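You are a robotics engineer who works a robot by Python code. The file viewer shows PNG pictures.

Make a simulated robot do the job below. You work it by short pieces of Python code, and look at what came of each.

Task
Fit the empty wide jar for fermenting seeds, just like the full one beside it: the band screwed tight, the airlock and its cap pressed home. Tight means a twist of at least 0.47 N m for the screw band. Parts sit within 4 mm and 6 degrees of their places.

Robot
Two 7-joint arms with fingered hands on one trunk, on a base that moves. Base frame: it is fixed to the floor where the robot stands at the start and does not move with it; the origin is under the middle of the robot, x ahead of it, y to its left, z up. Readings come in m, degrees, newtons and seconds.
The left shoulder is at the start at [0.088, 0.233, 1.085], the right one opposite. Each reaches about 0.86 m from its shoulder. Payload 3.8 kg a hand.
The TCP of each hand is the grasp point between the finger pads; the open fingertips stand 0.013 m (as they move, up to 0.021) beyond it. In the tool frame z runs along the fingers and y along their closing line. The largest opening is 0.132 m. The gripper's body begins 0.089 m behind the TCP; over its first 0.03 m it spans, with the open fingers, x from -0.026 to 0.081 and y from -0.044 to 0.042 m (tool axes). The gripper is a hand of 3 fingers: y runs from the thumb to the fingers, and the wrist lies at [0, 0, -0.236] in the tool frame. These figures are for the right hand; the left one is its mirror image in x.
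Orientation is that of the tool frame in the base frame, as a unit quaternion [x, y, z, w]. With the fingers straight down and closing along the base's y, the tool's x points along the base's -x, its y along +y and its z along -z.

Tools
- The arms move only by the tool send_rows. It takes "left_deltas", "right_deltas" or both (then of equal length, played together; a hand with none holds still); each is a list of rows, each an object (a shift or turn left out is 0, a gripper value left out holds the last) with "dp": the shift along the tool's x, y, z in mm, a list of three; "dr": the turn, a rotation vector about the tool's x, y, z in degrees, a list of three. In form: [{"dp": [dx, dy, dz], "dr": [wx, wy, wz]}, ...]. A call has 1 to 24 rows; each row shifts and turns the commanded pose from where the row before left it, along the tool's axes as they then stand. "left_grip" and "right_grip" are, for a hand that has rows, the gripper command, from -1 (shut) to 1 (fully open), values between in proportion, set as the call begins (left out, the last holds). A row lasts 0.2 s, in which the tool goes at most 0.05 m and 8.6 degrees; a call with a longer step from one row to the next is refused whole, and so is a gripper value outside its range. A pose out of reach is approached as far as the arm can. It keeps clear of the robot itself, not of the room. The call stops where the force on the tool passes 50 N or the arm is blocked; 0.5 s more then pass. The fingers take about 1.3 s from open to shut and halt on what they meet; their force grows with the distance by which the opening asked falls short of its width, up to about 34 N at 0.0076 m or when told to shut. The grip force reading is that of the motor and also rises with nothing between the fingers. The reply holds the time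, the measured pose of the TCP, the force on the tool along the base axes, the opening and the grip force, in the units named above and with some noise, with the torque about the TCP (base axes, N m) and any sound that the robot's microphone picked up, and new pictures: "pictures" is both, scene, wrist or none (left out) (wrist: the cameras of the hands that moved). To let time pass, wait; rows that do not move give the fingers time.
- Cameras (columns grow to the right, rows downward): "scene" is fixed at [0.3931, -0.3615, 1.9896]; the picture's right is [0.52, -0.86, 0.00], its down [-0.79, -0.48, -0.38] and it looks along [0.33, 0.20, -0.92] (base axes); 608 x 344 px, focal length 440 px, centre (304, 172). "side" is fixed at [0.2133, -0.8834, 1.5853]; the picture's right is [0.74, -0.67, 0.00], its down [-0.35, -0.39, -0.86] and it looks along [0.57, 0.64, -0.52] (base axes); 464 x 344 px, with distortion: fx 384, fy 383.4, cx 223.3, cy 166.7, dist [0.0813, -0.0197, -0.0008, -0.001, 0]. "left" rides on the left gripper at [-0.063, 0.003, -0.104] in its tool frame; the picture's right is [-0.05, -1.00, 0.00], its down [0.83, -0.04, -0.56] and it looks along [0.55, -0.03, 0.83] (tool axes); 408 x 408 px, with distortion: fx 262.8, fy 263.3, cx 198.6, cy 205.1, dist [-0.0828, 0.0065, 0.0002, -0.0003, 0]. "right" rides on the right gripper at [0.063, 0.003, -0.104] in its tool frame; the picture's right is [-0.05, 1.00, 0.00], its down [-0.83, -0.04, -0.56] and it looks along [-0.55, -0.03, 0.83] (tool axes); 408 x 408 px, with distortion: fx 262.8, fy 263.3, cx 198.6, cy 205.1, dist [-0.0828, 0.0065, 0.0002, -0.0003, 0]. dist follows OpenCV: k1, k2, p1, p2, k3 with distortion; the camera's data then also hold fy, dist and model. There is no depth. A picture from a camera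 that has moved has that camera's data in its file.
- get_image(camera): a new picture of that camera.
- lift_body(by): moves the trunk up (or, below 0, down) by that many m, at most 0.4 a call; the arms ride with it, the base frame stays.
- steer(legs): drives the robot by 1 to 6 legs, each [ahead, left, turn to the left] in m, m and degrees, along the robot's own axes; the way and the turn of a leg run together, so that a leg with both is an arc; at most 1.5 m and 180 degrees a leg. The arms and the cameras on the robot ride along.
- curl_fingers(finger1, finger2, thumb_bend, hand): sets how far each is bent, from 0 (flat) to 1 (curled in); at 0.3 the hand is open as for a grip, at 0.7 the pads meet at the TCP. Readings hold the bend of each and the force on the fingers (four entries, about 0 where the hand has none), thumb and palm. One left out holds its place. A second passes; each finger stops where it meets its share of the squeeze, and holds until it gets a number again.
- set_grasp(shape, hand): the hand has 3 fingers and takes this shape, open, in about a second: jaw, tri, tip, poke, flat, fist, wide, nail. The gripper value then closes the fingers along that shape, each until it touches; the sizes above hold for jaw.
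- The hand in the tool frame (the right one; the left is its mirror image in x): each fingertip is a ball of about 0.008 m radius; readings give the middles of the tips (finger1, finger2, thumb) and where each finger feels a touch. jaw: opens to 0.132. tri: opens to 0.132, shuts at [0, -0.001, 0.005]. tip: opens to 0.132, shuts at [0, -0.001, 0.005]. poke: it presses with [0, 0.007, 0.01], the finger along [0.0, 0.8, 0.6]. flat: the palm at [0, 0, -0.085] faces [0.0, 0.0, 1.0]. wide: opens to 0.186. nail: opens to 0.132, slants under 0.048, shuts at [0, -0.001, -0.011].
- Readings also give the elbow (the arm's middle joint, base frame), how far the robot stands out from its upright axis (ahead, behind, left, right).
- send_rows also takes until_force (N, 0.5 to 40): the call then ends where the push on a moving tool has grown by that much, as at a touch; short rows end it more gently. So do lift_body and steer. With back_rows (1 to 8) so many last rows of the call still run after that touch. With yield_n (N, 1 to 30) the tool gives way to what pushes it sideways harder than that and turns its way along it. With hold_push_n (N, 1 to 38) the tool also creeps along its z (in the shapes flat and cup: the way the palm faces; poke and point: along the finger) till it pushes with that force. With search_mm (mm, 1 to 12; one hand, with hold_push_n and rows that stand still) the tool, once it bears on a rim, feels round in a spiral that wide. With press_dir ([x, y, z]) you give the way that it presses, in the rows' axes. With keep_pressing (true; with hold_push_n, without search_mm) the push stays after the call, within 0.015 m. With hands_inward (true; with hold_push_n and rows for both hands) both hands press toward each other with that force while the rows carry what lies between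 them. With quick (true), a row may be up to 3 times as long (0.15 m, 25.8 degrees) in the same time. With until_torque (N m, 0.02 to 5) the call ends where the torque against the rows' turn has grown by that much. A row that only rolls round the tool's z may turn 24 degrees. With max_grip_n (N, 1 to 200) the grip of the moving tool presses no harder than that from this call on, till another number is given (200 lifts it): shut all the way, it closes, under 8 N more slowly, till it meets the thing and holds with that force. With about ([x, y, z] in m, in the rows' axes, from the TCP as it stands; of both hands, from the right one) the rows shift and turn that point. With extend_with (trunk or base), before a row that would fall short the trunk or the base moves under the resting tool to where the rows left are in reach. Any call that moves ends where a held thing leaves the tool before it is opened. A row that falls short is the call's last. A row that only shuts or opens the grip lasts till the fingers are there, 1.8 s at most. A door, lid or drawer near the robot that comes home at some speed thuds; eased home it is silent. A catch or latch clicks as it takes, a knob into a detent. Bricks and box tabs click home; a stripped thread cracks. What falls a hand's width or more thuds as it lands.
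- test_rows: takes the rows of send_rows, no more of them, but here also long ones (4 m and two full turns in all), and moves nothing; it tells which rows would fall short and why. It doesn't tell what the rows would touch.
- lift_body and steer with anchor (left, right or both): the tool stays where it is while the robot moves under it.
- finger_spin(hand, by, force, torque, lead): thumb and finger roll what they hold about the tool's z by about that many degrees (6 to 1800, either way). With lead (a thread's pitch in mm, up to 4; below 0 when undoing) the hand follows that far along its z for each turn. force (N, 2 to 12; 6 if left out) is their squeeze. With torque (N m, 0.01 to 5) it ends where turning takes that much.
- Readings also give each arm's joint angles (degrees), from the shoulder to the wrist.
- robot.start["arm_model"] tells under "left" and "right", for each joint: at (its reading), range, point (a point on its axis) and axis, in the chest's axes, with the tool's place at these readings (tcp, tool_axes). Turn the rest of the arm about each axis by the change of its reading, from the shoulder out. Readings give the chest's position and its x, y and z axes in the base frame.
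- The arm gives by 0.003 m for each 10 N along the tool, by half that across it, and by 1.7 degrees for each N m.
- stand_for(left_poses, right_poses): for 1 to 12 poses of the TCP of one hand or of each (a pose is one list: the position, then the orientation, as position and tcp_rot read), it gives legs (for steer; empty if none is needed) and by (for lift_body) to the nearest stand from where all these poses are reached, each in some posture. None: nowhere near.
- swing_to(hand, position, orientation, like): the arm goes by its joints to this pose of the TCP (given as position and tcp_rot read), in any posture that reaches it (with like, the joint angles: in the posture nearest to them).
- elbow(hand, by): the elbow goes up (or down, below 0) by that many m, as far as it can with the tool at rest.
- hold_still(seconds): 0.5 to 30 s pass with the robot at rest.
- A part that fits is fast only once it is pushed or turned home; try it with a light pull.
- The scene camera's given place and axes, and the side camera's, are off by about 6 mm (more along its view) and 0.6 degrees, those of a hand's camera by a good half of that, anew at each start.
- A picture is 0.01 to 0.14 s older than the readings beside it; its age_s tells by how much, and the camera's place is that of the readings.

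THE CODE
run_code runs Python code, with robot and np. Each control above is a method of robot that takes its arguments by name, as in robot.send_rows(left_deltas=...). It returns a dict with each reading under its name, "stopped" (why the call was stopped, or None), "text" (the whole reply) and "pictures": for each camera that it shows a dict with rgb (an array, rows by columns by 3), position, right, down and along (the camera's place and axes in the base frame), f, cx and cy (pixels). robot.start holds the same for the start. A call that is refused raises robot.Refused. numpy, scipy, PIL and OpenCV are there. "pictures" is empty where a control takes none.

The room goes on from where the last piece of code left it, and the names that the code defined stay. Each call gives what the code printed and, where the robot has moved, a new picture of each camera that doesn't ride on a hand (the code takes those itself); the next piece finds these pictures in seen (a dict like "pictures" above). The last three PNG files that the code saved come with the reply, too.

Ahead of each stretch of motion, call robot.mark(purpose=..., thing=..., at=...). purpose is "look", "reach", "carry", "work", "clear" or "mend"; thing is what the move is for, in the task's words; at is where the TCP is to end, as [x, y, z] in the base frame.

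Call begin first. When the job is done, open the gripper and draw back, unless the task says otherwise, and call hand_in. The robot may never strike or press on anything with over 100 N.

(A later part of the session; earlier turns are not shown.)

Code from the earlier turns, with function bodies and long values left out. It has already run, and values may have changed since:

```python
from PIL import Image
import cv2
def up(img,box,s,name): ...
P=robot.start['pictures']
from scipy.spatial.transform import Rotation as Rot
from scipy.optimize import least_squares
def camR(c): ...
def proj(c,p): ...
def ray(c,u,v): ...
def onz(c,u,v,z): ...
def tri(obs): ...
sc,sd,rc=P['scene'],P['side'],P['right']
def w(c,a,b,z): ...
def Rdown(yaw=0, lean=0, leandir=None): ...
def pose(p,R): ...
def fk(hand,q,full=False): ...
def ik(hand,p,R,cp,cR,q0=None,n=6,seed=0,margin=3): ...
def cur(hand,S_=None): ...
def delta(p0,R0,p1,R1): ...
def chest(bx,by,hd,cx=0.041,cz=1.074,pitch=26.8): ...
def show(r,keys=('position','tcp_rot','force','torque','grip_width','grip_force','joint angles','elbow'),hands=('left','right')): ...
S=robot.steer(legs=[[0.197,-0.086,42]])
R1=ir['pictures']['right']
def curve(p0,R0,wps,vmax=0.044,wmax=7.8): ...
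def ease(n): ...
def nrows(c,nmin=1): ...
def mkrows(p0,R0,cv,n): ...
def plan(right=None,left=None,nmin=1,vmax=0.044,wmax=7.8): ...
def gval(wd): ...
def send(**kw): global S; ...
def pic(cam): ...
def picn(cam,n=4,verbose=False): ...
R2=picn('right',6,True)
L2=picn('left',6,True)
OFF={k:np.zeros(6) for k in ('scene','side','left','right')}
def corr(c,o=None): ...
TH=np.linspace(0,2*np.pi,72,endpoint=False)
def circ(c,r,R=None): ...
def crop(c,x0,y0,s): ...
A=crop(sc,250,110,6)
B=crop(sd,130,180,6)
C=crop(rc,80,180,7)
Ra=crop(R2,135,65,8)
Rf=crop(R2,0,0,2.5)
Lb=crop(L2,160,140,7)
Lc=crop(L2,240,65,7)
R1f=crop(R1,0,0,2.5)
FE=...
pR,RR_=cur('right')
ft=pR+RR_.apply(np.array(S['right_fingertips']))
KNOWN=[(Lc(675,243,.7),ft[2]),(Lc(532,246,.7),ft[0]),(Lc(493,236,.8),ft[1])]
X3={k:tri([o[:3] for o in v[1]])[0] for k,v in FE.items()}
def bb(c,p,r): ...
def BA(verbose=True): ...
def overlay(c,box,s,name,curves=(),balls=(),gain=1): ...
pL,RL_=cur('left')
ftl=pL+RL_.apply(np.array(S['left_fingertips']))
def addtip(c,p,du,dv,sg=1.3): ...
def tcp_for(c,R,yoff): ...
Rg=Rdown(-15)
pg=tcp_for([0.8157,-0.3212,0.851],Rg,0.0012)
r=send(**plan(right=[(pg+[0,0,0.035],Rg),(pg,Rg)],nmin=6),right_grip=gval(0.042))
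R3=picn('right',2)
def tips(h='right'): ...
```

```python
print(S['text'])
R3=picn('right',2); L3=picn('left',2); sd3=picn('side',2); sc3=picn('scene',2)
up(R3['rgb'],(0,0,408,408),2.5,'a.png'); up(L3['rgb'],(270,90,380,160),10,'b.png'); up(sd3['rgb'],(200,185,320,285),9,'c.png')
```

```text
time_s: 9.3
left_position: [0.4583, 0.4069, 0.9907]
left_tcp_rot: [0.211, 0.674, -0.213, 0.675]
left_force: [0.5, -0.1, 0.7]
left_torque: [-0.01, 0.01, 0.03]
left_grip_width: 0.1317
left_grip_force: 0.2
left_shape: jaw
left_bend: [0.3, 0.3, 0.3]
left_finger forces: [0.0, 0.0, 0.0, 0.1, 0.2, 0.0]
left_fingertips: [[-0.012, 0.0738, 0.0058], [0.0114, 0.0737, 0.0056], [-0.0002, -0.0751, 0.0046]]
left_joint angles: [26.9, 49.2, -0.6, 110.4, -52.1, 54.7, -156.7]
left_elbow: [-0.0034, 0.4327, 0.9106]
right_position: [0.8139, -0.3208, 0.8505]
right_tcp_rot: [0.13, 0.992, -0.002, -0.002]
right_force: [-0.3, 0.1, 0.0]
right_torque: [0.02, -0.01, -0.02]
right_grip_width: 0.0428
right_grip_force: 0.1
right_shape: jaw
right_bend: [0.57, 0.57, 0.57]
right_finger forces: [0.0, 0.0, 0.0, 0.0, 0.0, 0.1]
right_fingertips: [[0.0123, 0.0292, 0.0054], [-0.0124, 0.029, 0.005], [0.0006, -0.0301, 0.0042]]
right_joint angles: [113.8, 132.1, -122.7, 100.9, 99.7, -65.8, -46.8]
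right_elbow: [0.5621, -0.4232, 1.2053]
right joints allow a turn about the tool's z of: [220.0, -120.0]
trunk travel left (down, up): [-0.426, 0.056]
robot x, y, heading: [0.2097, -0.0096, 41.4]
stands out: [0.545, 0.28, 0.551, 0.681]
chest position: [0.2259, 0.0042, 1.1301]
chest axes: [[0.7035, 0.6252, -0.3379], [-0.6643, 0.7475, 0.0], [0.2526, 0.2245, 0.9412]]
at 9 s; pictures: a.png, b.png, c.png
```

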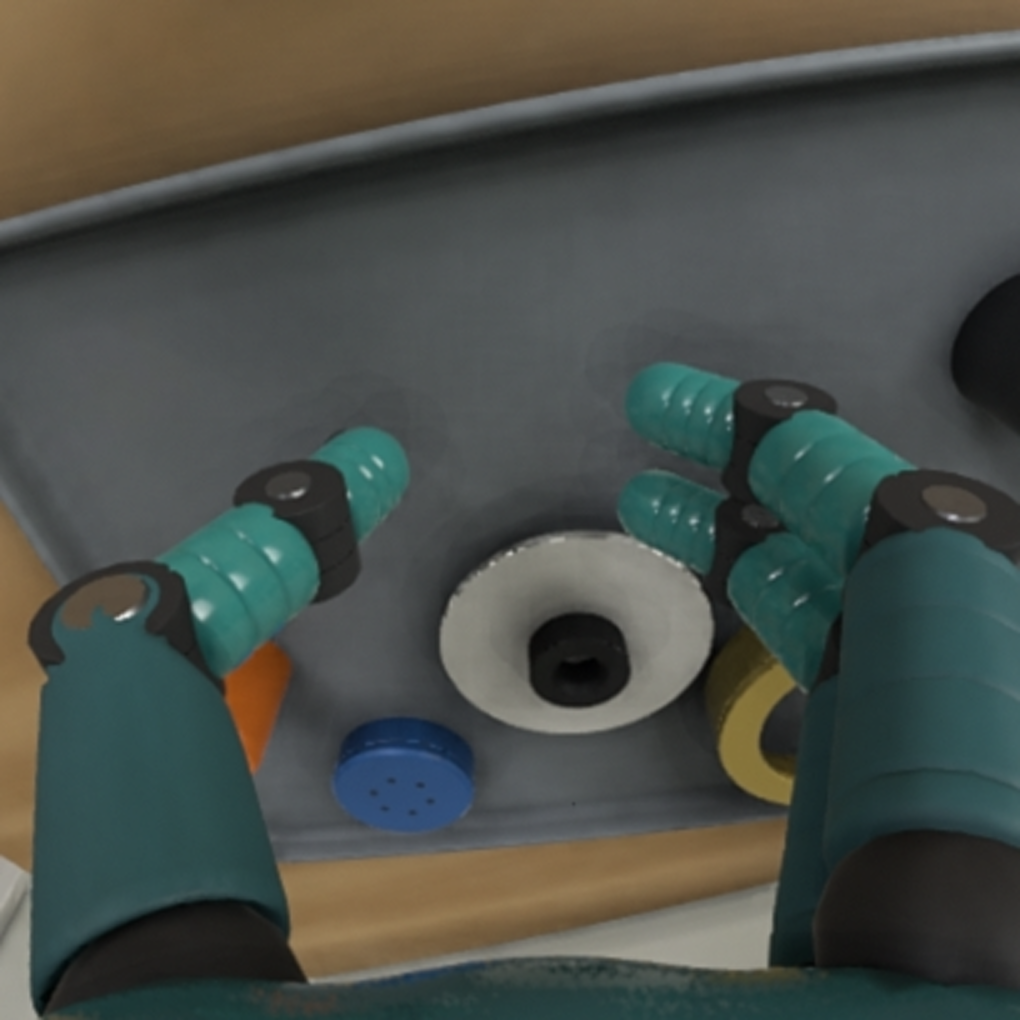

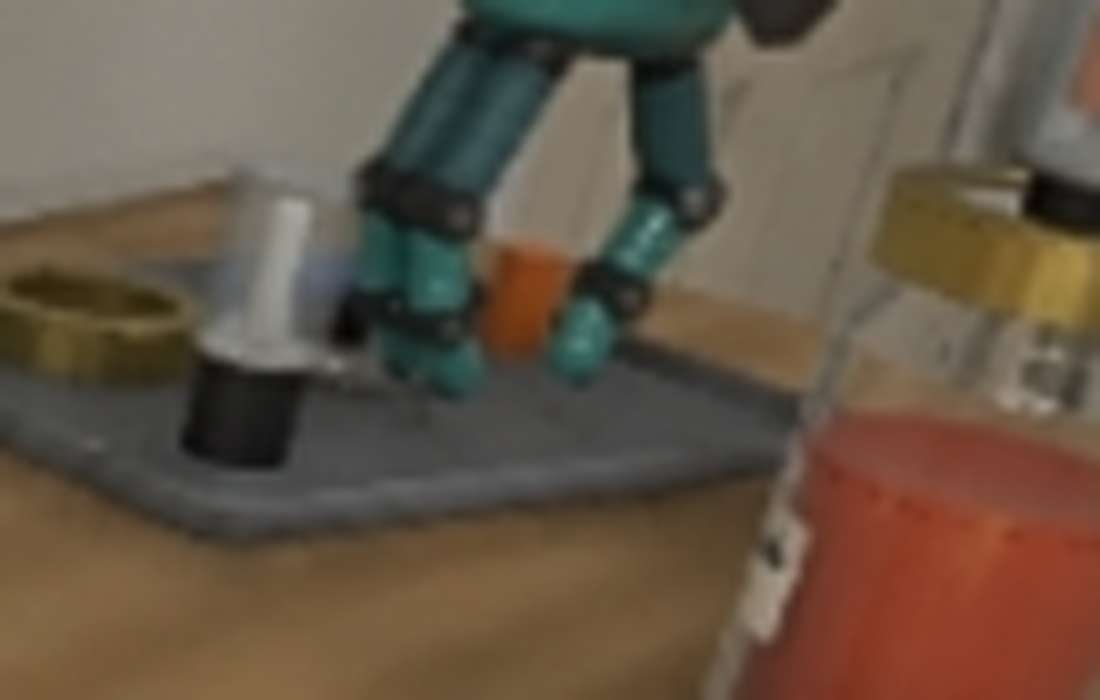

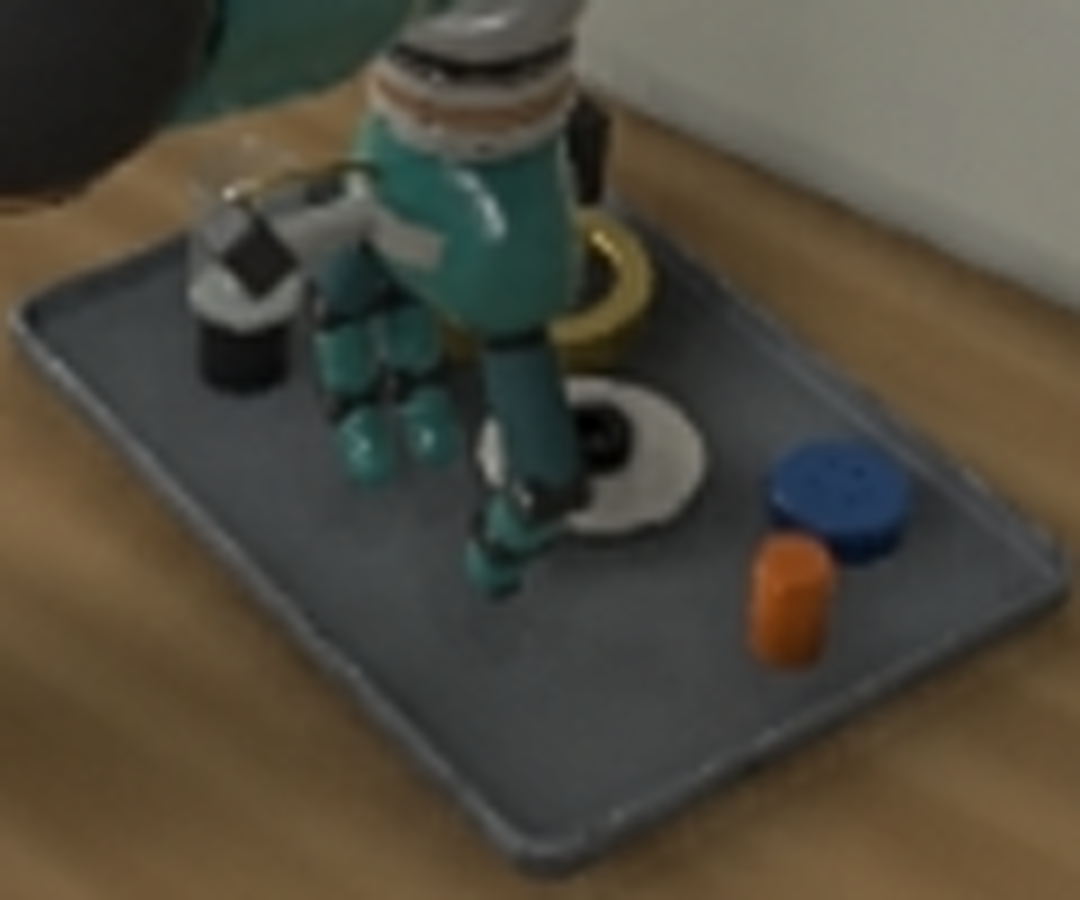

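```python
from scipy.ndimage import map_coordinates, gaussian_filter
R3c=crop(R3,80,80,4); S3=crop(sd3,200,185,9)
FE['cap'][1].append(R3c(323.5,955))
FE['disc2']=(0.0365,[R3c(603,693,.4),S3(592,457)])
FE['grom2']=(0.013,[R3c(608,756,.6),S3(597,432,.6)])
ft=tips(); L3c=crop(L3,270,90,10)
KNOWN.append((L3c(578,355,.7),ft[2]));KNOWN.append((L3c(457,368,.7),ft[0]))
BA()
def edges(c,cen,r,R=None,rng=4,sign=0,chan=None,mask=None,thr=4):
    cc=corr(c); q=proj(cc,circ(cen,r,R)); t=np.roll(q,-1,0)-np.roll(q,1,0); n=np.stack([t[:,1],-t[:,0]],1); n/=np.linalg.norm(n,axis=1)[:,None]
    if ((q-q.mean(0))*n).sum()<0: n=-n
    im=c['rgb'].astype(float); g=im.mean(2) if chan is None else im@np.array(chan,float)
    s=np.arange(-rng,rng+.01,.125); out=[]
    for i in range(len(q)):
        if mask is not None and not mask(q[i]): continue
        pp=q[i]+s[:,None]*n[i]
        v=map_coordinates(g,[pp[:,1]-.5,pp[:,0]-.5],order=3,mode='nearest',prefilter=False)
        d=np.gradient(v,s) if sign in(0,1,-1) else -(v-np.median(v))
        d=np.abs(d) if sign==0 else (d*sign if sign in(1,-1) else d)
        k=d.argmax()
        if 0<k<len(s)-1 and d[k]>thr: out.append(pp[k])
    return np.array(out)
def cdist(c,pts,cen,r,R=None):
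    n=np.array([0,0,1.]) if R is None else R.apply([0,0,1.])
    cc=corr(c); O=cc['position']; D=np.array([ray(cc,*p)[1] for p in pts])
    return O,D
def fitcirc(obs,cen,r,fixr=False,fixz=False,tilt=False):
    data=[cdist(c,p,cen,r) for c,p in obs]
    def un(x):
        ce=x[:3].copy()
        if fixz: ce[2]=cen[2]
        return ce,(r if fixr else x[3]),(Rot.from_rotvec([x[4],x[5],0]) if tilt else Rot.identity())
    def res(x):
        ce,rr,R=un(x); n=R.apply([0,0,1.]); o=[]
        for O,D in data:
            t=((ce-O)@n)/(D@n); X=O+D*t[:,None]; o.append((np.linalg.norm(X-ce,axis=1)-rr)/t*263*np.abs(D@n)**.5)
        return np.r_[np.concatenate(o),(x-x0)*1e-2]
    x0=np.r_[cen,r,0,0]; s=least_squares(res,x0,x_scale=[.001]*4+[.02]*2,loss='cauchy',f_scale=.5)
    ce,rr,R=un(s.x); return ce,rr,np.degrees(R.as_rotvec()[:2]),float(np.median(np.abs(s.fun)))
e2=edges(R2,X3['disc'],.0362,sign=-1); print('old',fitcirc([(R2,e2)],X3['disc'],.0362,fixz=True), fitcirc([(R2,e2)],X3['disc'],.0362,fixz=True,tilt=True))
e3=edges(R3,X3['disc2'],.0362,sign=-1,rng=5); es=edges(sd3,X3['disc2'],.0362,sign=-1,rng=2)
print('new',fitcirc([(R3,e3),(sd3,es)],X3['disc2'],.0362,tilt=True),fitcirc([(R3,e3),(sd3,es)],X3['disc2'],.0362))
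```

```text
fullcap [ 0.6117 -0.1784  1.0157] [[0.0, -0.3], [-0.1, 0.0], [-0.1, -0.1], [-0.0, -0.1]]
grommet [ 0.8159 -0.3212  0.8421] [[-0.1, 0.2], [-0.0, 0.1], [-0.1, 0.3], [0.0, 0.0], [0.0, 0.4]]
disc [ 0.8159 -0.3213  0.8326] [[-0.1, 0.1], [-0.1, -0.2], [0.2, -0.3], [-0.0, 0.1], [0.0, -0.1]]
band [ 0.9257 -0.2518  0.8427] [[-0.0, -0.3], [-0.1, 0.5], [0.2, 0.4], [0.5, -0.2]]
cap [ 0.9222 -0.3909  0.8372] [[0.4, 0.1], [0.3, 0.3], [-0.4, 0.4], [0.5, -1.0], [-0.1, 0.3]]
float [ 0.8653 -0.4162  0.857 ] [[0.1, 0.0], [-0.1, -0.1], [0.1, -0.1], [0.0, 0.1]]
tube [ 0.8286 -0.2085  0.8978] [[-0.1, 0.3], [-0.1, -0.2], [0.0, 0.1], [0.1, 0.4], [0.0, -0.2]]
airfloor [ 0.829  -0.2086  0.8563] [[-0.6, -0.7], [-0.0, -0.5], [-0.1, -0.1], [-0.2, -0.3]]
fullband [ 0.6105 -0.1791  0.9506] [[-0.3, 0.0], [0.1, 0.2], [-0.1, 0.3]]
corner [ 1.1019 -0.5728  0.8152] [[-0.1, -0.1], [0.1, -0.1], [0.4, 0.4]]
rim [0.5552 0.3156 0.9461] [[0.2, 0.1], [0.2, -0.3], [-0.1, -0.1], [-0.2, 0.0]]
disc2 [ 0.879  -0.3232  0.83  ] [[-0.0, -0.0], [0.1, -0.1]]
grom2 [ 0.8804 -0.3235  0.839 ] [[-0.0, -0.0], [0.0, -0.1]]
known [-0.3 -0.3]
known [0.2 0. ]
known [ 0.  -0.8]
known [-0.6  1.3]
known [-0.3 -1.5]
known [0.2 1.2]
known [ 0.1 -0.8]
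known [ 0.5 -0.1]
known [-0.1  2. ]
known [-0.2 -0.5]
known [0.1 0.3]
scene [-0.8116  0.0914 12.3045] [-0.2625  0.4634 -0.0117]
side [-1.009  -0.8379 -6.1526] [ 0.0734 -0.133  -0.1199]
left [-1.4162 -1.8592  0.8886] [0.5664 0.2429 0.1599]
right [-2.7014  1.4494 -4.04  ] [-0.1975 -0.0783 -0.2965]
{'fullcap': [0.8, 0.7, 1.0], 'grommet': [0.7, 0.5, 1.4], 'disc': [0.6, 0.5, 1.2], 'band': [1.4, 1.0, 1.7], 'cap': [1.3, 0.7, 1.2], 'float': [1.2, 0.9, 1.5], 'tube': [0.7, 0.8, 1.2], 'airfloor': [0.8, 0.9, 1.5], 'fullband': [1.5, 1.2, 2.2], 'corner': [2.7, 1.7, 2.9], 'rim': [0.7, 0.7, 0.6], 'disc2': [1.7, 0.5, 1.9], 'grom2': [2.4, 0.6, 2.3]}
old (array([ 0.8156, -0.3213,  0.8326]), np.float64(0.0363279113325526), array([0., 0.]), 0.0812604458846807) (array([ 0.8155, -0.3212,  0.8326]), np.float64(0.0362056126972748), array([-0.5468, -1.1495]), 0.05723645090809838)
new (array([ 0.8787, -0.3233,  0.8305]), np.float64(0.036415784362323636), array([-0.1584, -0.5058]), 0.08779744857276295) (array([ 0.8787, -0.3233,  0.8306]), np.float64(0.036504300321517406), array([0., 0.]), 0.11457109313140047)
at 9 s; pictures: none, as the robot has not moved
```

```python
D=np.array([0.8787,-0.3233,0.8305])
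pg=tcp_for([D[0],D[1],0.853],Rg,0.0012)
robot.mark(purpose='mend',thing='lid disc (by its grommet), which has shifted',at=[*pg[:2],0.844])
p0,_=cur('right')
r=send(**plan(right=[((p0*0.65+pg*0.35)+[0,0,0.016],Rg),(pg+[-0.004,0,0.012],Rg),(pg,Rg)],vmax=0.014)); show(r,hands=('right',)); print(pg)
R4=picn('right',1)
overlay(R4,(80,80,330,330),4,'a.png',[circ(D,.0364),circ(D+[0,0,.0095],.013)],[(p,.008) for p in tips()])
```

```text
t 11.8 stopped: None
  right position [0.879, -0.3268, 0.854]; tcp_rot [0.131, 0.991, 0.0, 0.002]; force [0.5, 0.3, -0.1]; torque [-0.01, 0.05, 0.0]; grip_width 0.0426; grip_force 0.1; joint angles [114.5, 121.1, -126.1, 84.3, 109.3, -64.3, -55.6]; elbow [0.611, -0.3872, 1.2092]
   right joints allow a turn about the tool's z of : [230.0, -110.0]
[ 0.8784 -0.3245  0.853 ]
at 12 s; pictures: scene, side, a.png
```

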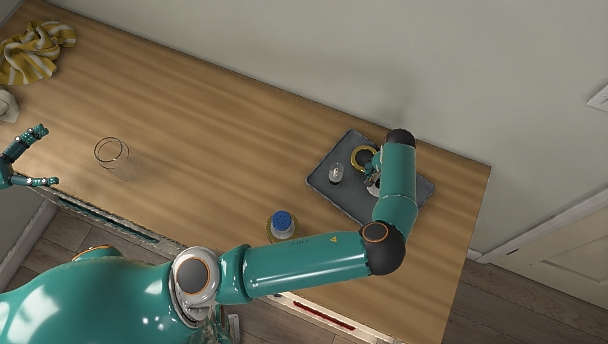

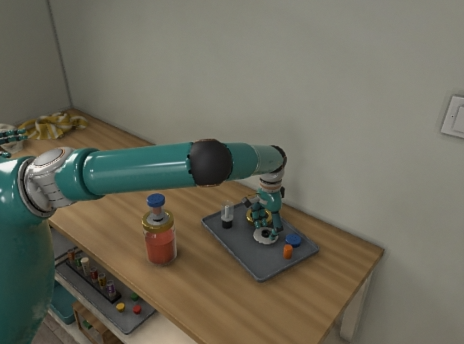

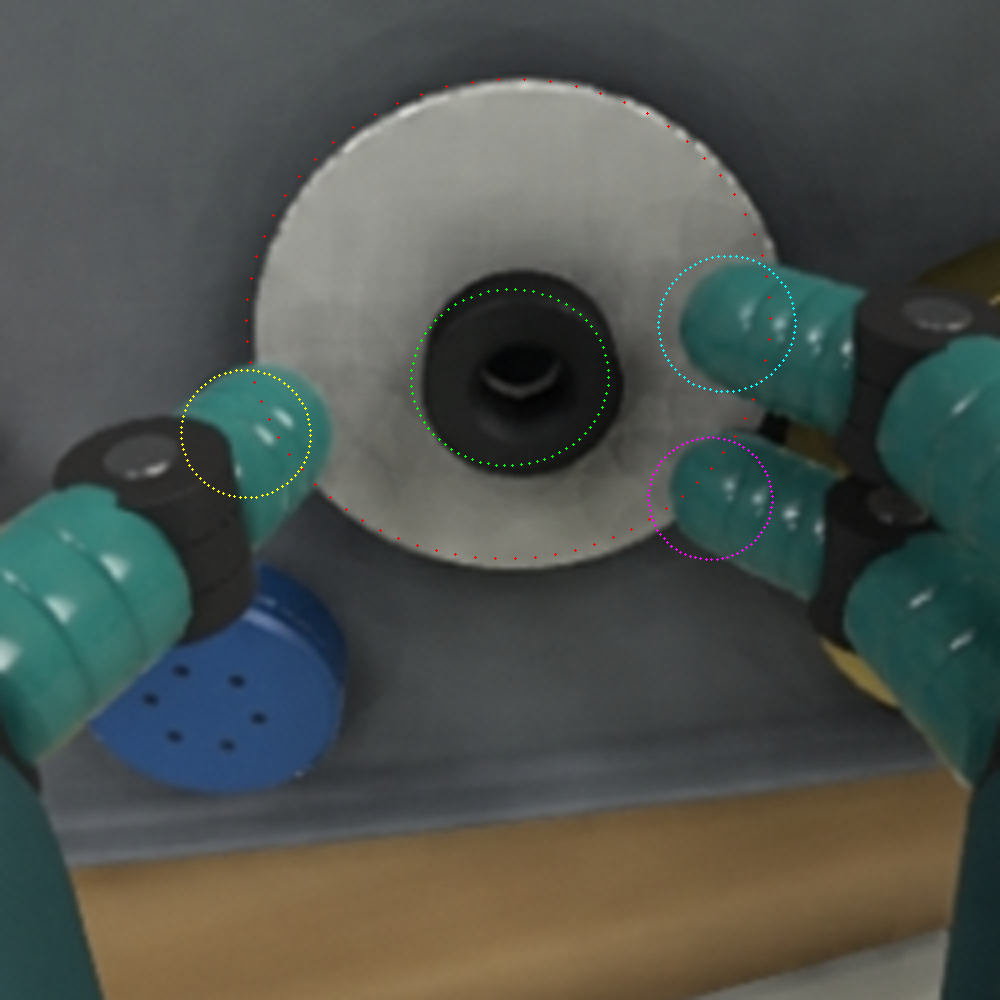

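```python
def camtool(c,s,h):
    p,R=cur(h,s); return R.inv().apply(np.array(c['position'])-p)*1000, R.inv().apply(camR(c))
print(*camtool(rc,robot.start,'right')); print(*camtool(P['left'],robot.start,'left'))
print(*camtool(R4,S,'right'),R4['age_s'])
g=robot.get_image(camera='right'); print(g['text'],g['taken']); R4b=g['pictures']['right']; print(*camtool(R4b,S,'right'),R4b['age_s'])
print(np.abs(R4b['rgb'].astype(int)-R4['rgb']).mean())
print(camtool(R3,{'right_position':[0.8139,-0.3208,0.8505],'right_tcp_rot':[0.13,0.992,-0.002,-0.002]},'right'))
print(camtool(R2,{'right_position':[0.8182,-0.3143,0.9305],'right_tcp_rot':[0.131,0.991,0.002,0.001]},'right'))
print(S['right_position'],S['right_tcp_rot'],S['right_fingertips'])
print(OFF['right'])
```

```text
[  64.5089    4.4744 -101.6911] [[-0.0497  0.9988  0.0016]
 [-0.8306 -0.0403 -0.5555]
 [-0.5547 -0.0289  0.8315]]
[ -64.6       3.5934 -103.3074] [[-0.0512 -0.9986  0.002 ]
 [ 0.8304 -0.0437 -0.5554]
 [ 0.5548 -0.0268  0.8316]]
[  64.3368    4.7921 -105.5536] [[-0.0521  0.9986 -0.0005]
 [-0.8315 -0.0436 -0.5537]
 [-0.5529 -0.0285  0.8327]] 0.03
taken 
[  64.3368    4.7921 -105.5536] [[-0.0521  0.9986 -0.0005]
 [-0.8315 -0.0436 -0.5537]
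 [-0.5529 -0.0285  0.8327]] 0.03
3.506682125464565
(array([  63.079 ,    2.686 , -101.7964]), array([[-0.0544,  0.9985, -0.0002],
       [-0.832 , -0.0453, -0.553 ],
       [-0.5522, -0.0299,  0.8331]]))
(array([  63.812 ,    3.0091, -104.3814]), array([[-0.0526,  0.9986,  0.0004],
       [-0.8306, -0.0436, -0.5553],
       [-0.5544, -0.0295,  0.8317]]))
[0.879, -0.3268, 0.854] [0.131, 0.991, 0.0, 0.002] [[0.0123, 0.0292, 0.0054], [-0.0124, 0.029, 0.005], [0.0006, -0.0301, 0.0042]]
[-0.0027  0.0014 -0.004  -0.0034 -0.0014 -0.0052]
at 12 s; pictures: none, as the robot has not moved
```

```python
Mr=np.array([[-0.0517,0.9987,0.0],[-0.8305,-0.0431,-0.5554],[-0.5546,-0.0287,0.8316]])
Ml=np.array([[-0.0517,-0.9987,0.0],[0.8305,-0.0431,-0.5554],[0.5546,-0.0287,0.8316]])
NOM={'right':(np.array([0.0633,0.0032,-0.1038]),Mr),'left':(np.array([-0.0633,0.0032,-0.1038]),Ml)}
def toolcam(c):
    d=dict(c); d['position'],M=NOM[c['name']]; d['right'],d['down'],d['along']=M; d['tool']=True; return d
def fuse(c,s):
    h=c['name']; p,R=cur(h,s); t,M=NOM[h]
    c['position']=(np.array(c['position'])+p+R.apply(t))/2
    M2=(camR(c)+R.apply(M))/2; U,_,Vt=np.linalg.svd(M2); c['right'],c['down'],c['along']=U@Vt
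    return c
def tcp_of(c):
    t,M=NOM[c['name']]; R=Rot.from_matrix(camR(c).T@M); return c['position']-R.apply(t),R
fuse(rc,robot.start); fuse(R4,S)
fuse(R3,{'right_position':[0.8139,-0.3208,0.8505],'right_tcp_rot':[0.13,0.992,-0.002,-0.002]})
fuse(R2,{'right_position':[0.8182,-0.3143,0.9305],'right_tcp_rot':[0.131,0.991,0.002,0.001]})
fuse(R1,{'right_position':[0.5501,0.1345,1.2475],'right_tcp_rot':[-0.355,0.935,0.002,0.001]})
fuse(L2,{'left_position':[0.4583,0.4069,0.991],'left_tcp_rot':[0.212,0.673,-0.214,0.676]})
fuse(L3,S)
# fingertips in the tool frame
T2=toolcam(R2);TL=toolcam(L2);T4=toolcam(R4)
ft2=np.array([[0.0126,0.0451,0.0052],[-0.012,0.0455,0.0042],[0.0005,-0.0463,0.0042]]); ft4=np.array(S['right_fingertips']); ftL=np.array(S['left_fingertips'])
K2=[]
for (o,p),t in zip(KNOWN[3:6],(ft2[2],ft2[0],ft2[1])): K2.append(((T2,o[1],o[2],1.3),t))
for (o,p),t in zip(KNOWN[6:9],ftL): K2.append(((TL,o[1],o[2],1.3),t))
K2+=[((T4,80+265/4,80+429/4,1.3),ft4[2]),((T4,80+750/4,80+329/4,1.3),ft4[0]),((T4,80+735/4,80+494/4,1.3),ft4[1])]
KNOWN=[((o[0],o[1],o[2],1.0),p) for o,p in KNOWN[:3]+KNOWN[9:]]+K2
R4c=crop(R4,80,80,4)
FE['cap'][1].append(R4c(204.5,708)); FE['grom2'][1].append(R4c(523,388,.5)); FE['disc2'][1].append(R4c(519,325,.6))
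def BA(verbose=True):
    ks=list(FE); cams=list(OFF)
    for k in ks:
        if k not in X3: X3[k]=tri([(corr(o[0]),o[1],o[2]) for o in FE[k][1]])[0]
    ims={}
    for o in [o for k in ks for o in FE[k][1]]+[o for o,p in KNOWN]:
        if o[0]['name'] in('left','right') and not o[0].get('tool'): ims.setdefault(id(o[0]),(len(ims),o[0]))
    n0=24+3*len(ks)
    def res(x,det=False):
        of={k:x[6*i:6*i+6] for i,k in enumerate(cams)}; out=[];cache={}
        def cc(c):
            if id(c) not in cache:
                o=of[c['name']]
                if id(c) in ims: j=ims[id(c)][0]; o=o+x[n0+6*j:n0+6*j+6]
                cache[id(c)]=corr(c,o)
            return cache[id(c)]
        for k in cams:
            sp,sr=(0.004,0.007) if k in('scene','side') else (0.0022,0.004)
            out+=list(of[k]/np.array([sp,sp,sp*1.7,sr,sr,sr]))
        out+=list(x[n0:]/np.tile([.0007]*3+[.0015]*3,len(ims)))
        for i,k in enumerate(ks):
            p=x[24+3*i:27+3*i]; l=[]
            for c,u,v,sg in FE[k][1]:
                e=bb(cc(c),p,FE[k][0])-[u,v]; out+=list(e/sg); l.append(e.round(1).tolist())
            if det: print(k,p,np.abs(l).max())
        l=[]
        for (c,u,v,sg),p in KNOWN:
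            e=proj(cc(c),p)[0]-[u,v]; out+=list(e/sg); l.append(e.round(1).tolist())
        if det: print('known',l)
        return np.array(out)
    x0=np.r_[np.concatenate([OFF[k] for k in cams]),np.concatenate([X3[k] for k in ks]),np.zeros(6*len(ims))]
    s=least_squares(res,x0,x_scale=0.003,loss='soft_l1',f_scale=2,max_nfev=15)
    for i,k in enumerate(cams): OFF[k]=s.x[6*i:6*i+6]
    for i,k in enumerate(ks): X3[k]=s.x[24+3*i:27+3*i]
    if verbose:
        res(s.x,True)
        for k in cams: print(k,OFF[k][:3]*1000,np.degrees(OFF[k][3:]))
BA()
p4,Rr4=tcp_of(R4); dt=Rr4.inv().apply(X3['disc2']-p4); print('disc in tool (fit of all)',dt,'tcp',p4)
e4=edges(T4,dt,.0364,sign=-1,rng=5,mask=lambda q: (q[0]<268 and q[1]<165) or (q[1]>205 and 170<q[0]<240))
print(len(e4),fitcirc([(T4,e4)],dt,.0364,fixr=True))
eg=edges(T4,dt-[0,0,.0095],.013,sign=1,rng=5,mask=lambda q:q[1]>176)
f=fitcirc([(T4,eg)],dt-[0,0,.0095],.013,fixz=True); print(f)
overlay(T4,(80,80,330,330),4,'a.png',[circ(dt,.0364),circ(f[0],f[1]),circ(f[0]+[0,0,.0095],f[1])],[(p,.008) for p in ft4])
```

```text
fullcap [ 0.6118 -0.1792  1.0172] 0.4
grommet [ 0.8156 -0.3213  0.8438] 0.3
disc [ 0.8158 -0.3213  0.8342] 0.4
band [ 0.9253 -0.252   0.8446] 0.5
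cap [ 0.9216 -0.3907  0.8395] 0.5
float [ 0.8649 -0.4162  0.8588] 0.1
tube [ 0.8284 -0.2092  0.8988] 0.6
airfloor [ 0.8289 -0.2092  0.8573] 0.6
fullband [ 0.6104 -0.1797  0.9523] 0.2
corner [ 1.1011 -0.5723  0.8173] 0.3
rim [0.5546 0.3161 0.9469] 0.5
disc2 [ 0.8785 -0.3234  0.8322] 0.2
grom2 [ 0.8787 -0.3234  0.8422] 0.3
known [[-0.5, 0.1], [-0.1, 0.4], [-0.2, -0.4], [0.1, -0.6], [0.4, 0.2], [-0.0, 1.2], [0.6, -1.7], [1.1, 0.9], [-0.1, -1.0], [0.2, -0.3], [-0.8, 1.6], [-0.7, 0.8], [-0.4, -2.0], [-1.3, 0.8]]
scene [ 1.0401  0.1004 10.8571] [-0.2516  0.3767 -0.0431]
side [-0.4654 -1.1487 -5.2343] [ 0.1039 -0.1669 -0.1606]
left [-2.1554 -2.2204  1.5505] [0.4919 0.2507 0.1176]
right [-3.7593  1.2811 -4.5549] [-0.2542  0.0616 -0.2222]
disc in tool (fit of all) [0.0008 0.0023 0.0226] tcp [ 0.8786 -0.3259  0.8548]
42 (array([0.0006, 0.0026, 0.0218]), 0.0364, array([0., 0.]), 0.1434364647123449)
(array([-0.0002,  0.0025,  0.0131]), np.float64(0.013127476553405728), array([0., 0.]), 0.05491742591421901)
at 12 s; pictures: a.png
```

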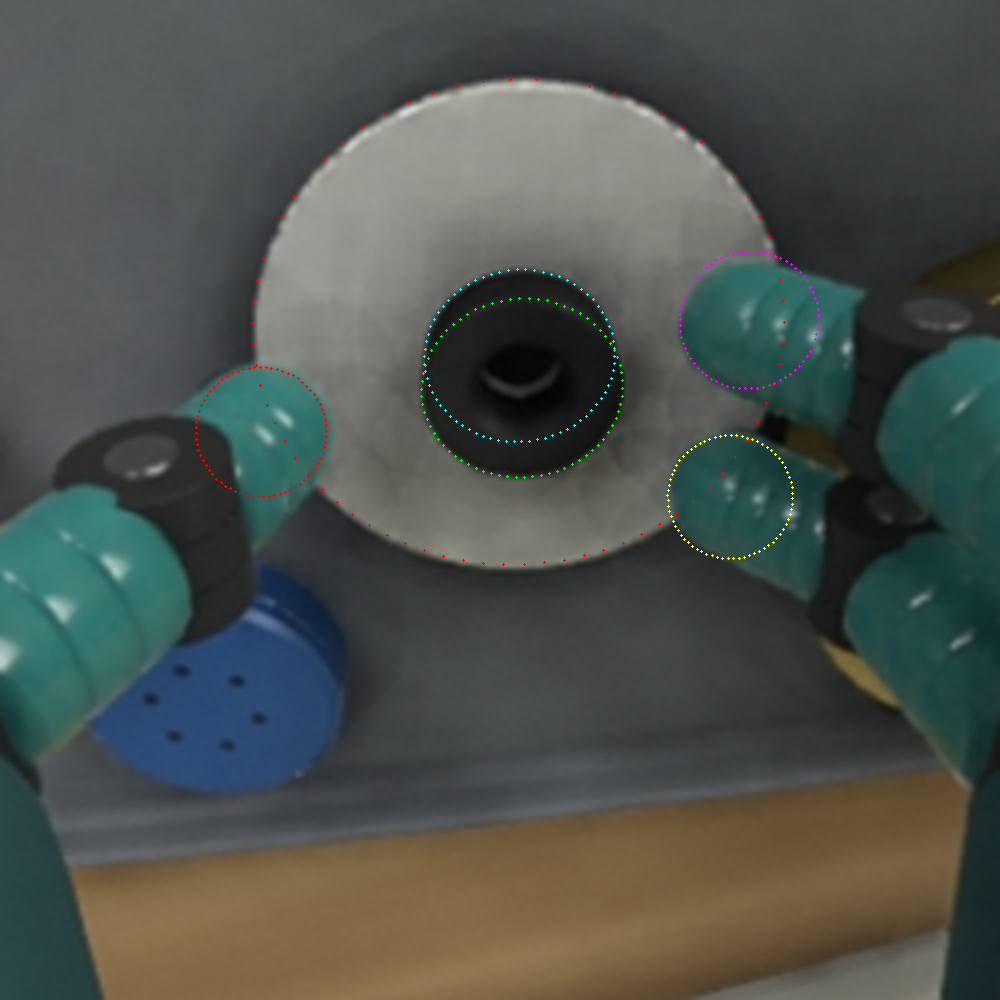

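```python
Z={'dp':[0,0,0]}
def rshow(r): 
    show(r,keys=('position','tcp_rot','force','torque','grip_width','grip_force','finger forces'),hands=('right',))
robot.mark(purpose='reach',thing='lid disc (by its grommet)',at=[0.8786,-0.3248,0.845])
r=send(right_deltas=[{'dp':[0,0.4,1.5]},{'dp':[0,0.4,2]},{'dp':[0,0.2,1.5]},{'dp':[0,0,1]}],right_grip=gval(0.033)); rshow(r)
r=send(right_deltas=[{'dp':[0,0,0.7]}]*10,until_force=1.8); rshow(r); print(r['right_fingertips'])
R5=fuse(pic('right')|{'name':'right'},S)
up(R5['rgb'],(80,80,330,330),4,'a.png')
```

```text
t 12.9 stopped: None
  right position [0.8779, -0.3241, 0.8461]; tcp_rot [0.131, 0.991, 0.0, 0.002]; force [0.7, -0.3, -0.4]; torque [0.01, 0.03, -0.02]; grip_width 0.0334; grip_force 0.0; finger forces [0.0, 0.0, 0.1, 0.0, 0.1, 0.1]
   right joints allow a turn about the tool's z of : [230.0, -110.0]
t 13.9 stopped: stopped in row 2 (right hand): the force on the tool changed by as much as was asked; the commanded pose now lies on the row's line, as far along as the tool got
  right position [0.878, -0.324, 0.8463]; tcp_rot [0.131, 0.991, 0.0, 0.002]; force [0.5, -0.2, 0.9]; torque [0.03, 0.0, 0.01]; grip_width 0.0326; grip_force 0.0; finger forces [0.3, 0.2, 0.0, 0.0, 0.0, 0.1]
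   right_touch : [[0.0133, 0.0239, 0.0145], None, None]
   right joints allow a turn about the tool's z of : [230.0, -110.0]
   stopped in row 2 (right hand) : the force on the tool changed by as much as was asked; the commanded pose now lies on the row's line, as far along as the tool got
[[0.0125, 0.0235, 0.0058], [-0.0126, 0.024, 0.0054], [-0.0007, -0.0263, 0.0033]]
at 14 s; pictures: scene, side, a.png
```

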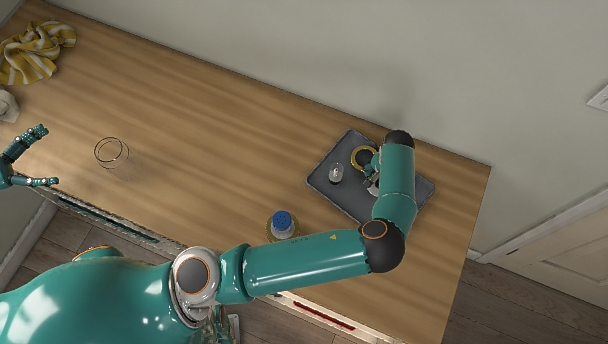

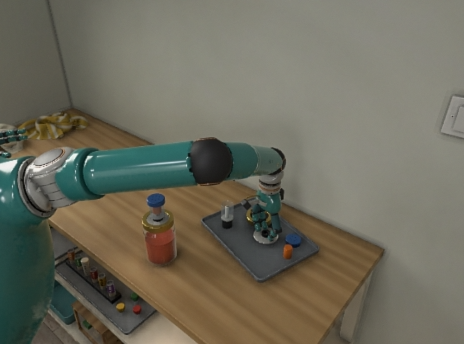

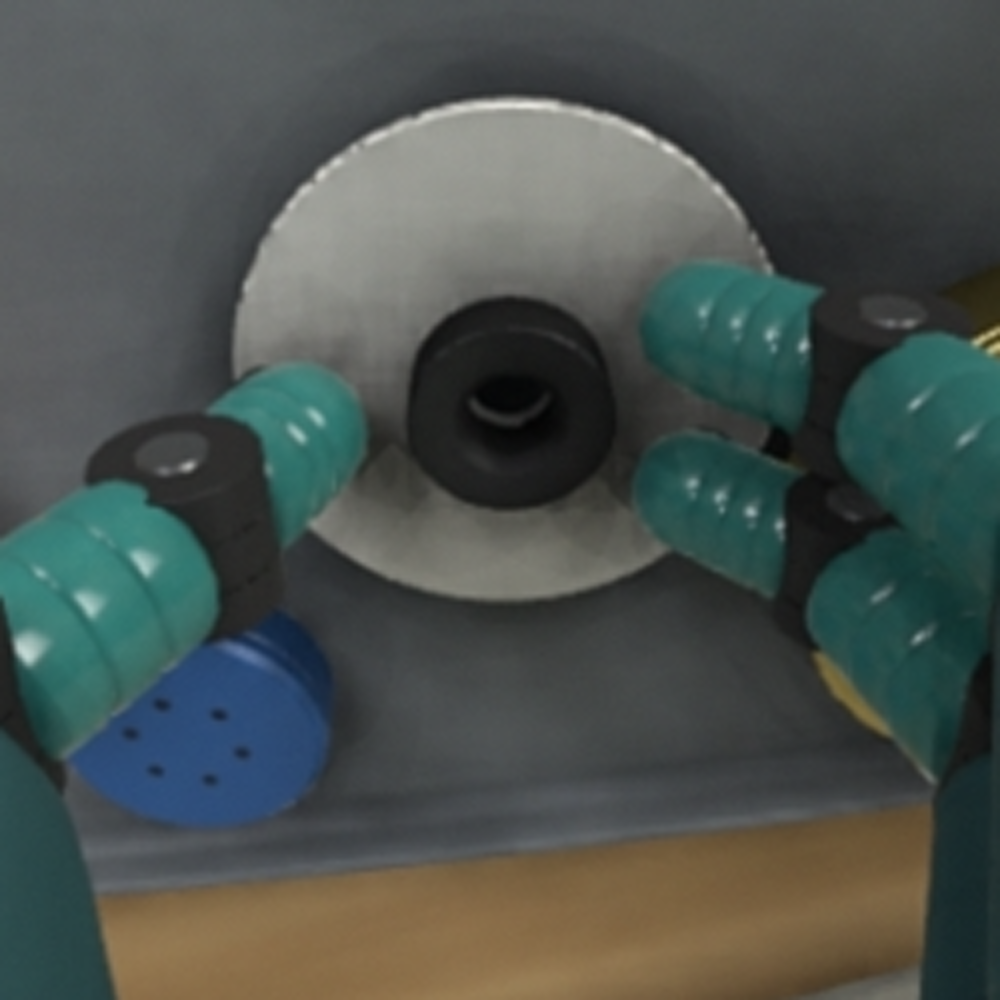

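```python
r=send(right_deltas=[Z],right_grip=-1,max_grip_n=10); rshow(r); print(r['right_fingertips'])
R6=fuse(pic('right')|{'name':'right'},S)
up(R6['rgb'],(80,80,330,330),4,'a.png')
if r['right_grip_width']>0.015:
    robot.mark(purpose='carry',thing='lid disc',at=[0.876,-0.322,0.885])
    r=send(right_deltas=[{'dp':[0,0,-d]} for d in (3,7,10,12,8)]); rshow(r); print(r['right_fingertips'])
    R7=fuse(picn('right',2),S)
    up(R7['rgb'],(80,80,330,330),4,'b.png')
    L7=fuse(picn('left',2),S); up(L7['rgb'],(270,80,380,150),10,'c.png')
```

```text
t 15.6 stopped: None
  right position [0.8779, -0.3239, 0.8462]; tcp_rot [0.13, 0.992, 0.0, 0.001]; force [-0.4, 0.2, 0.8]; torque [-0.01, 0.01, -0.01]; grip_width 0.017; grip_force 10.0; finger forces [4.6, 5.2, 0.0, 0.0, 9.3, 0.0]
   left_mean force : [-0.01, -0.07, 0.07]
   right_mean force : [0.03, 0.15, 0.35]
   right_touch : [[0.009, 0.0108, 0.0056], [-0.0092, 0.0109, 0.0051], [0.0002, -0.0117, 0.005]]
   right joints allow a turn about the tool's z of : [230.0, -110.0]
[[0.0124, 0.0153, 0.0054], [-0.0117, 0.0157, 0.0055], [0.0001, -0.0176, 0.0043]]
t 17.1 stopped: None
  right position [0.8797, -0.3232, 0.8863]; tcp_rot [0.13, 0.992, 0.0, 0.002]; force [-0.9, -0.7, -0.5]; torque [0.0, 0.0, -0.01]; grip_width 0.017; grip_force 10.1; finger forces [4.6, 5.0, 0.0, 0.0, 9.0, 0.0]
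   right_touch : [[0.008, 0.01, 0.0055], [-0.0078, 0.0107, 0.0056], [-0.0004, -0.013, 0.0045]]
   right joints allow a turn about the tool's z of : [230.0, -110.0]
[[0.0124, 0.0153, 0.0054], [-0.0117, 0.0157, 0.0055], [0.0001, -0.0176, 0.0043]]
at 17 s; pictures: scene, side, a.png, b.png, c.png
```

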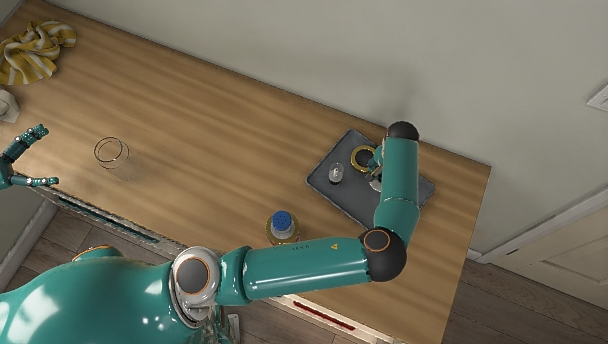

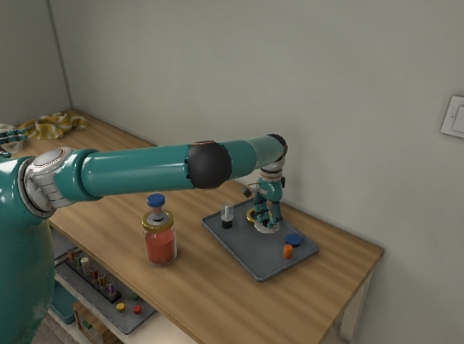

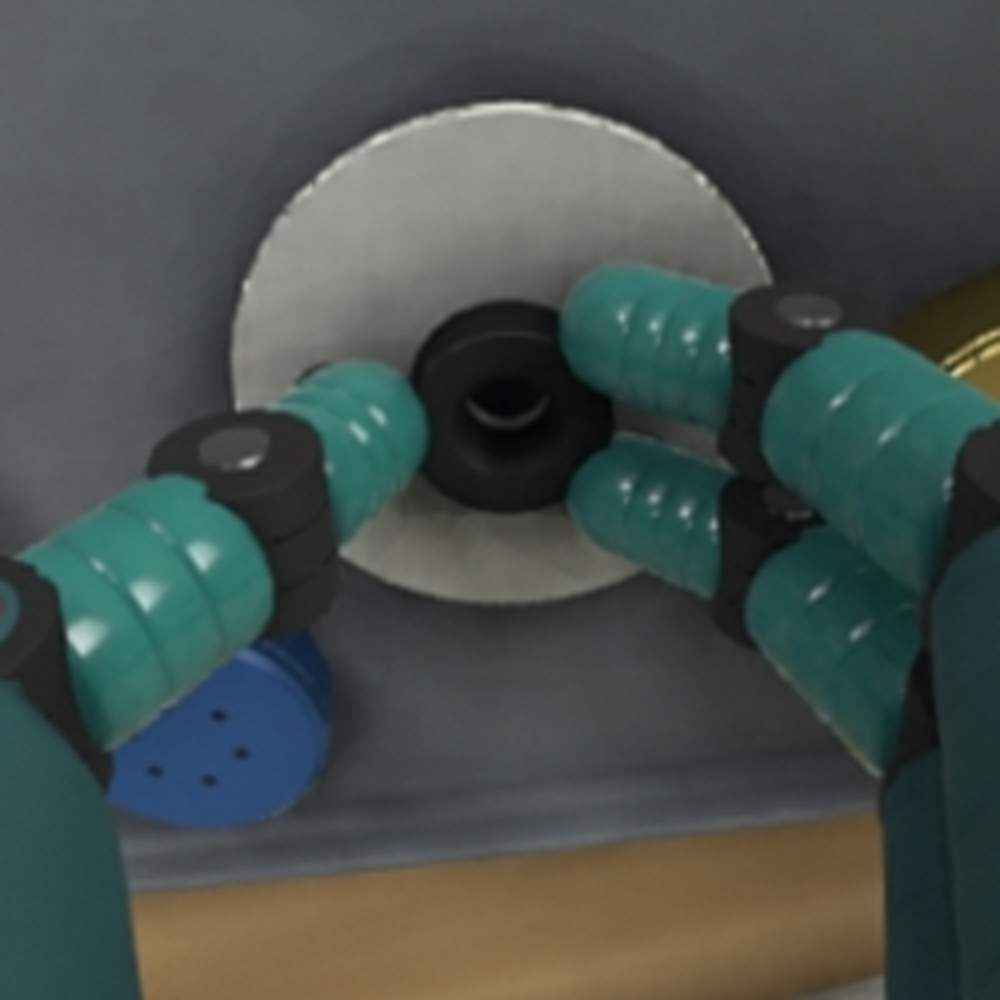

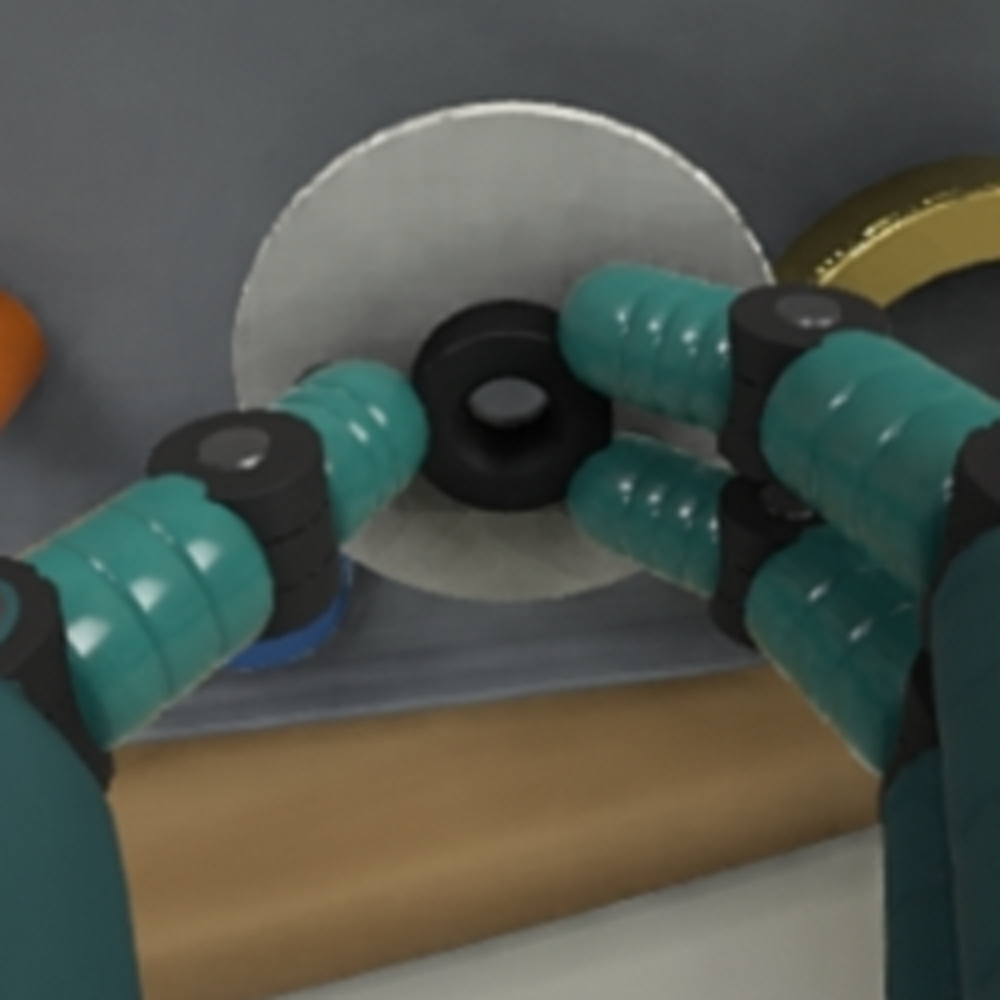

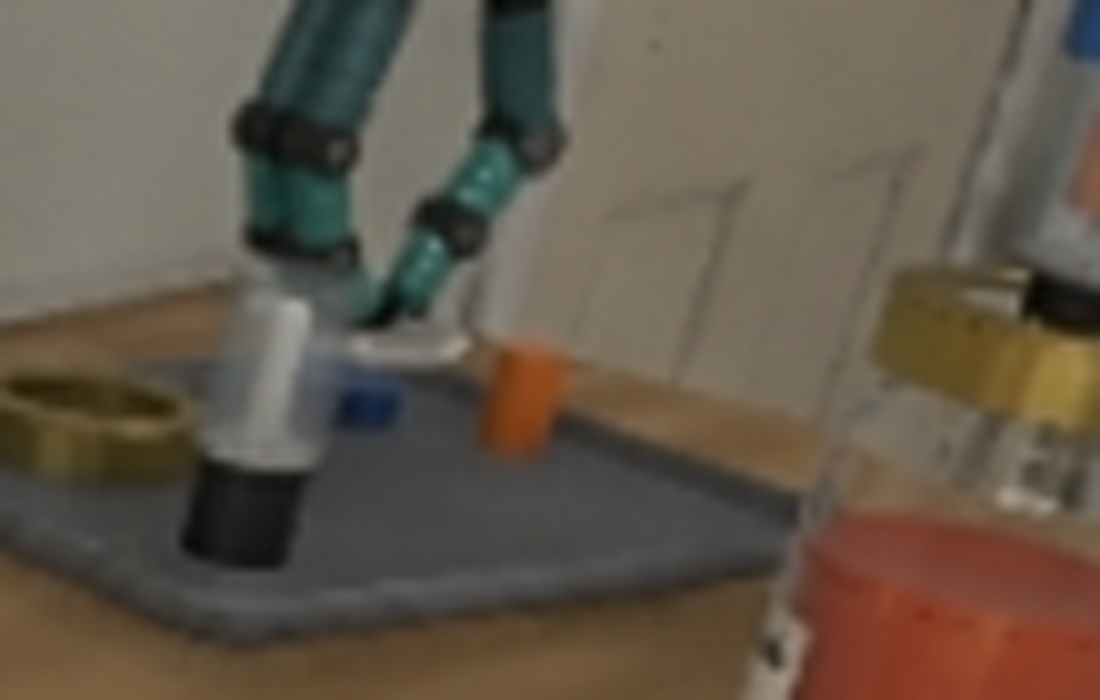

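```python
T7=toolcam(R7)
e7=edges(T7,[0,0.001,0.014],.0364,sign=-1,rng=6,mask=lambda q: (q[0]<268 and q[1]<165) or (q[1]>215 and 172<q[0]<232))
fd=fitcirc([(T7,e7)],np.array([0,0.001,0.014]),.0364,fixr=True); print(len(e7),fd, fitcirc([(T7,e7)],np.array([0,0.001,0.014]),.0364,fixr=True,tilt=True), fitcirc([(T7,e7)],np.array([0,0.001,0.0138]),.0364,fixz=True))
Rj=Rdown(15); RIM=X3['rim'].copy()
pt=RIM+[0,0,0.055]-Rj.apply([fd[0][0],fd[0][1],0])
pl=plan(right=[([0.865,-0.30,0.96],Rdown(-12)),([0.79,-0.05,1.04],Rdown(0)),([0.60,0.27,1.035],Rdown(13)),(pt,Rj)])
print(len(pl['right_deltas']),robot.test_rows(**pl)['text'])
robot.mark(purpose='carry',thing='lid disc to the empty jar',at=list(map(float,pt)))
r=send(**pl); show(r); print(pt)
R8=fuse(picn('right',3),S); L8=fuse(picn('left',3),S)
overlay(R8,(80,30,330,280),4,'a.png',[circ(RIM,.0355)])
p8,Q8=tcp_of(R8)
overlay(L8,(130,50,300,230),6,'b.png',[circ(RIM,.0355),circ(p8+Q8.apply(fd[0]),.0364)])
```

```text
38 (array([-0.0002,  0.0008,  0.015 ]), 0.0364, array([0., 0.]), 0.10523685120280599) (array([-0.0004,  0.0008,  0.0156]), 0.0364, array([-0.529 , -0.6666]), 0.05472835065934133) (array([0.0004, 0.0008, 0.0138]), np.float64(0.03603715383565629), array([0., 0.]), 0.10523684746455043)
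21 every row is in reach
right fingertips at the last pose, as now bent (base frame): [[0.539, 0.326, 0.999], [0.562, 0.333, 0.999], [0.559, 0.297, 1.0]]
t 21.7 stopped: None
  left position [0.4583, 0.407, 0.991]; tcp_rot [0.211, 0.674, -0.214, 0.675]; force [-0.3, 0.1, 0.6]; torque [0.0, -0.03, -0.03]; grip_width 0.1317; grip_force 0.1; joint angles [27.1, 49.4, -0.5, 110.7, -52.1, 54.6, -156.4]; elbow [-0.0047, 0.434, 0.9116]
  right position [0.5543, 0.315, 1.0024]; tcp_rot [-0.13, 0.991, 0.001, -0.002]; force [0.4, -0.8, -0.7]; torque [0.02, 0.01, 0.0]; grip_width 0.017; grip_force 10.0; joint angles [128.8, 39.2, -89.0, 89.2, 112.8, -82.7, 11.2]; elbow [0.6622, 0.0353, 1.2636]
   right_touch : [[0.0077, 0.0096, 0.0049], [-0.0085, 0.0107, 0.006], [-0.0003, -0.0117, 0.0061]]
   right joints allow a turn about the tool's z of : [190.0, -180.0]
[0.5546 0.3153 1.0019]
at 22 s; pictures: scene, side, a.png, b.png
```

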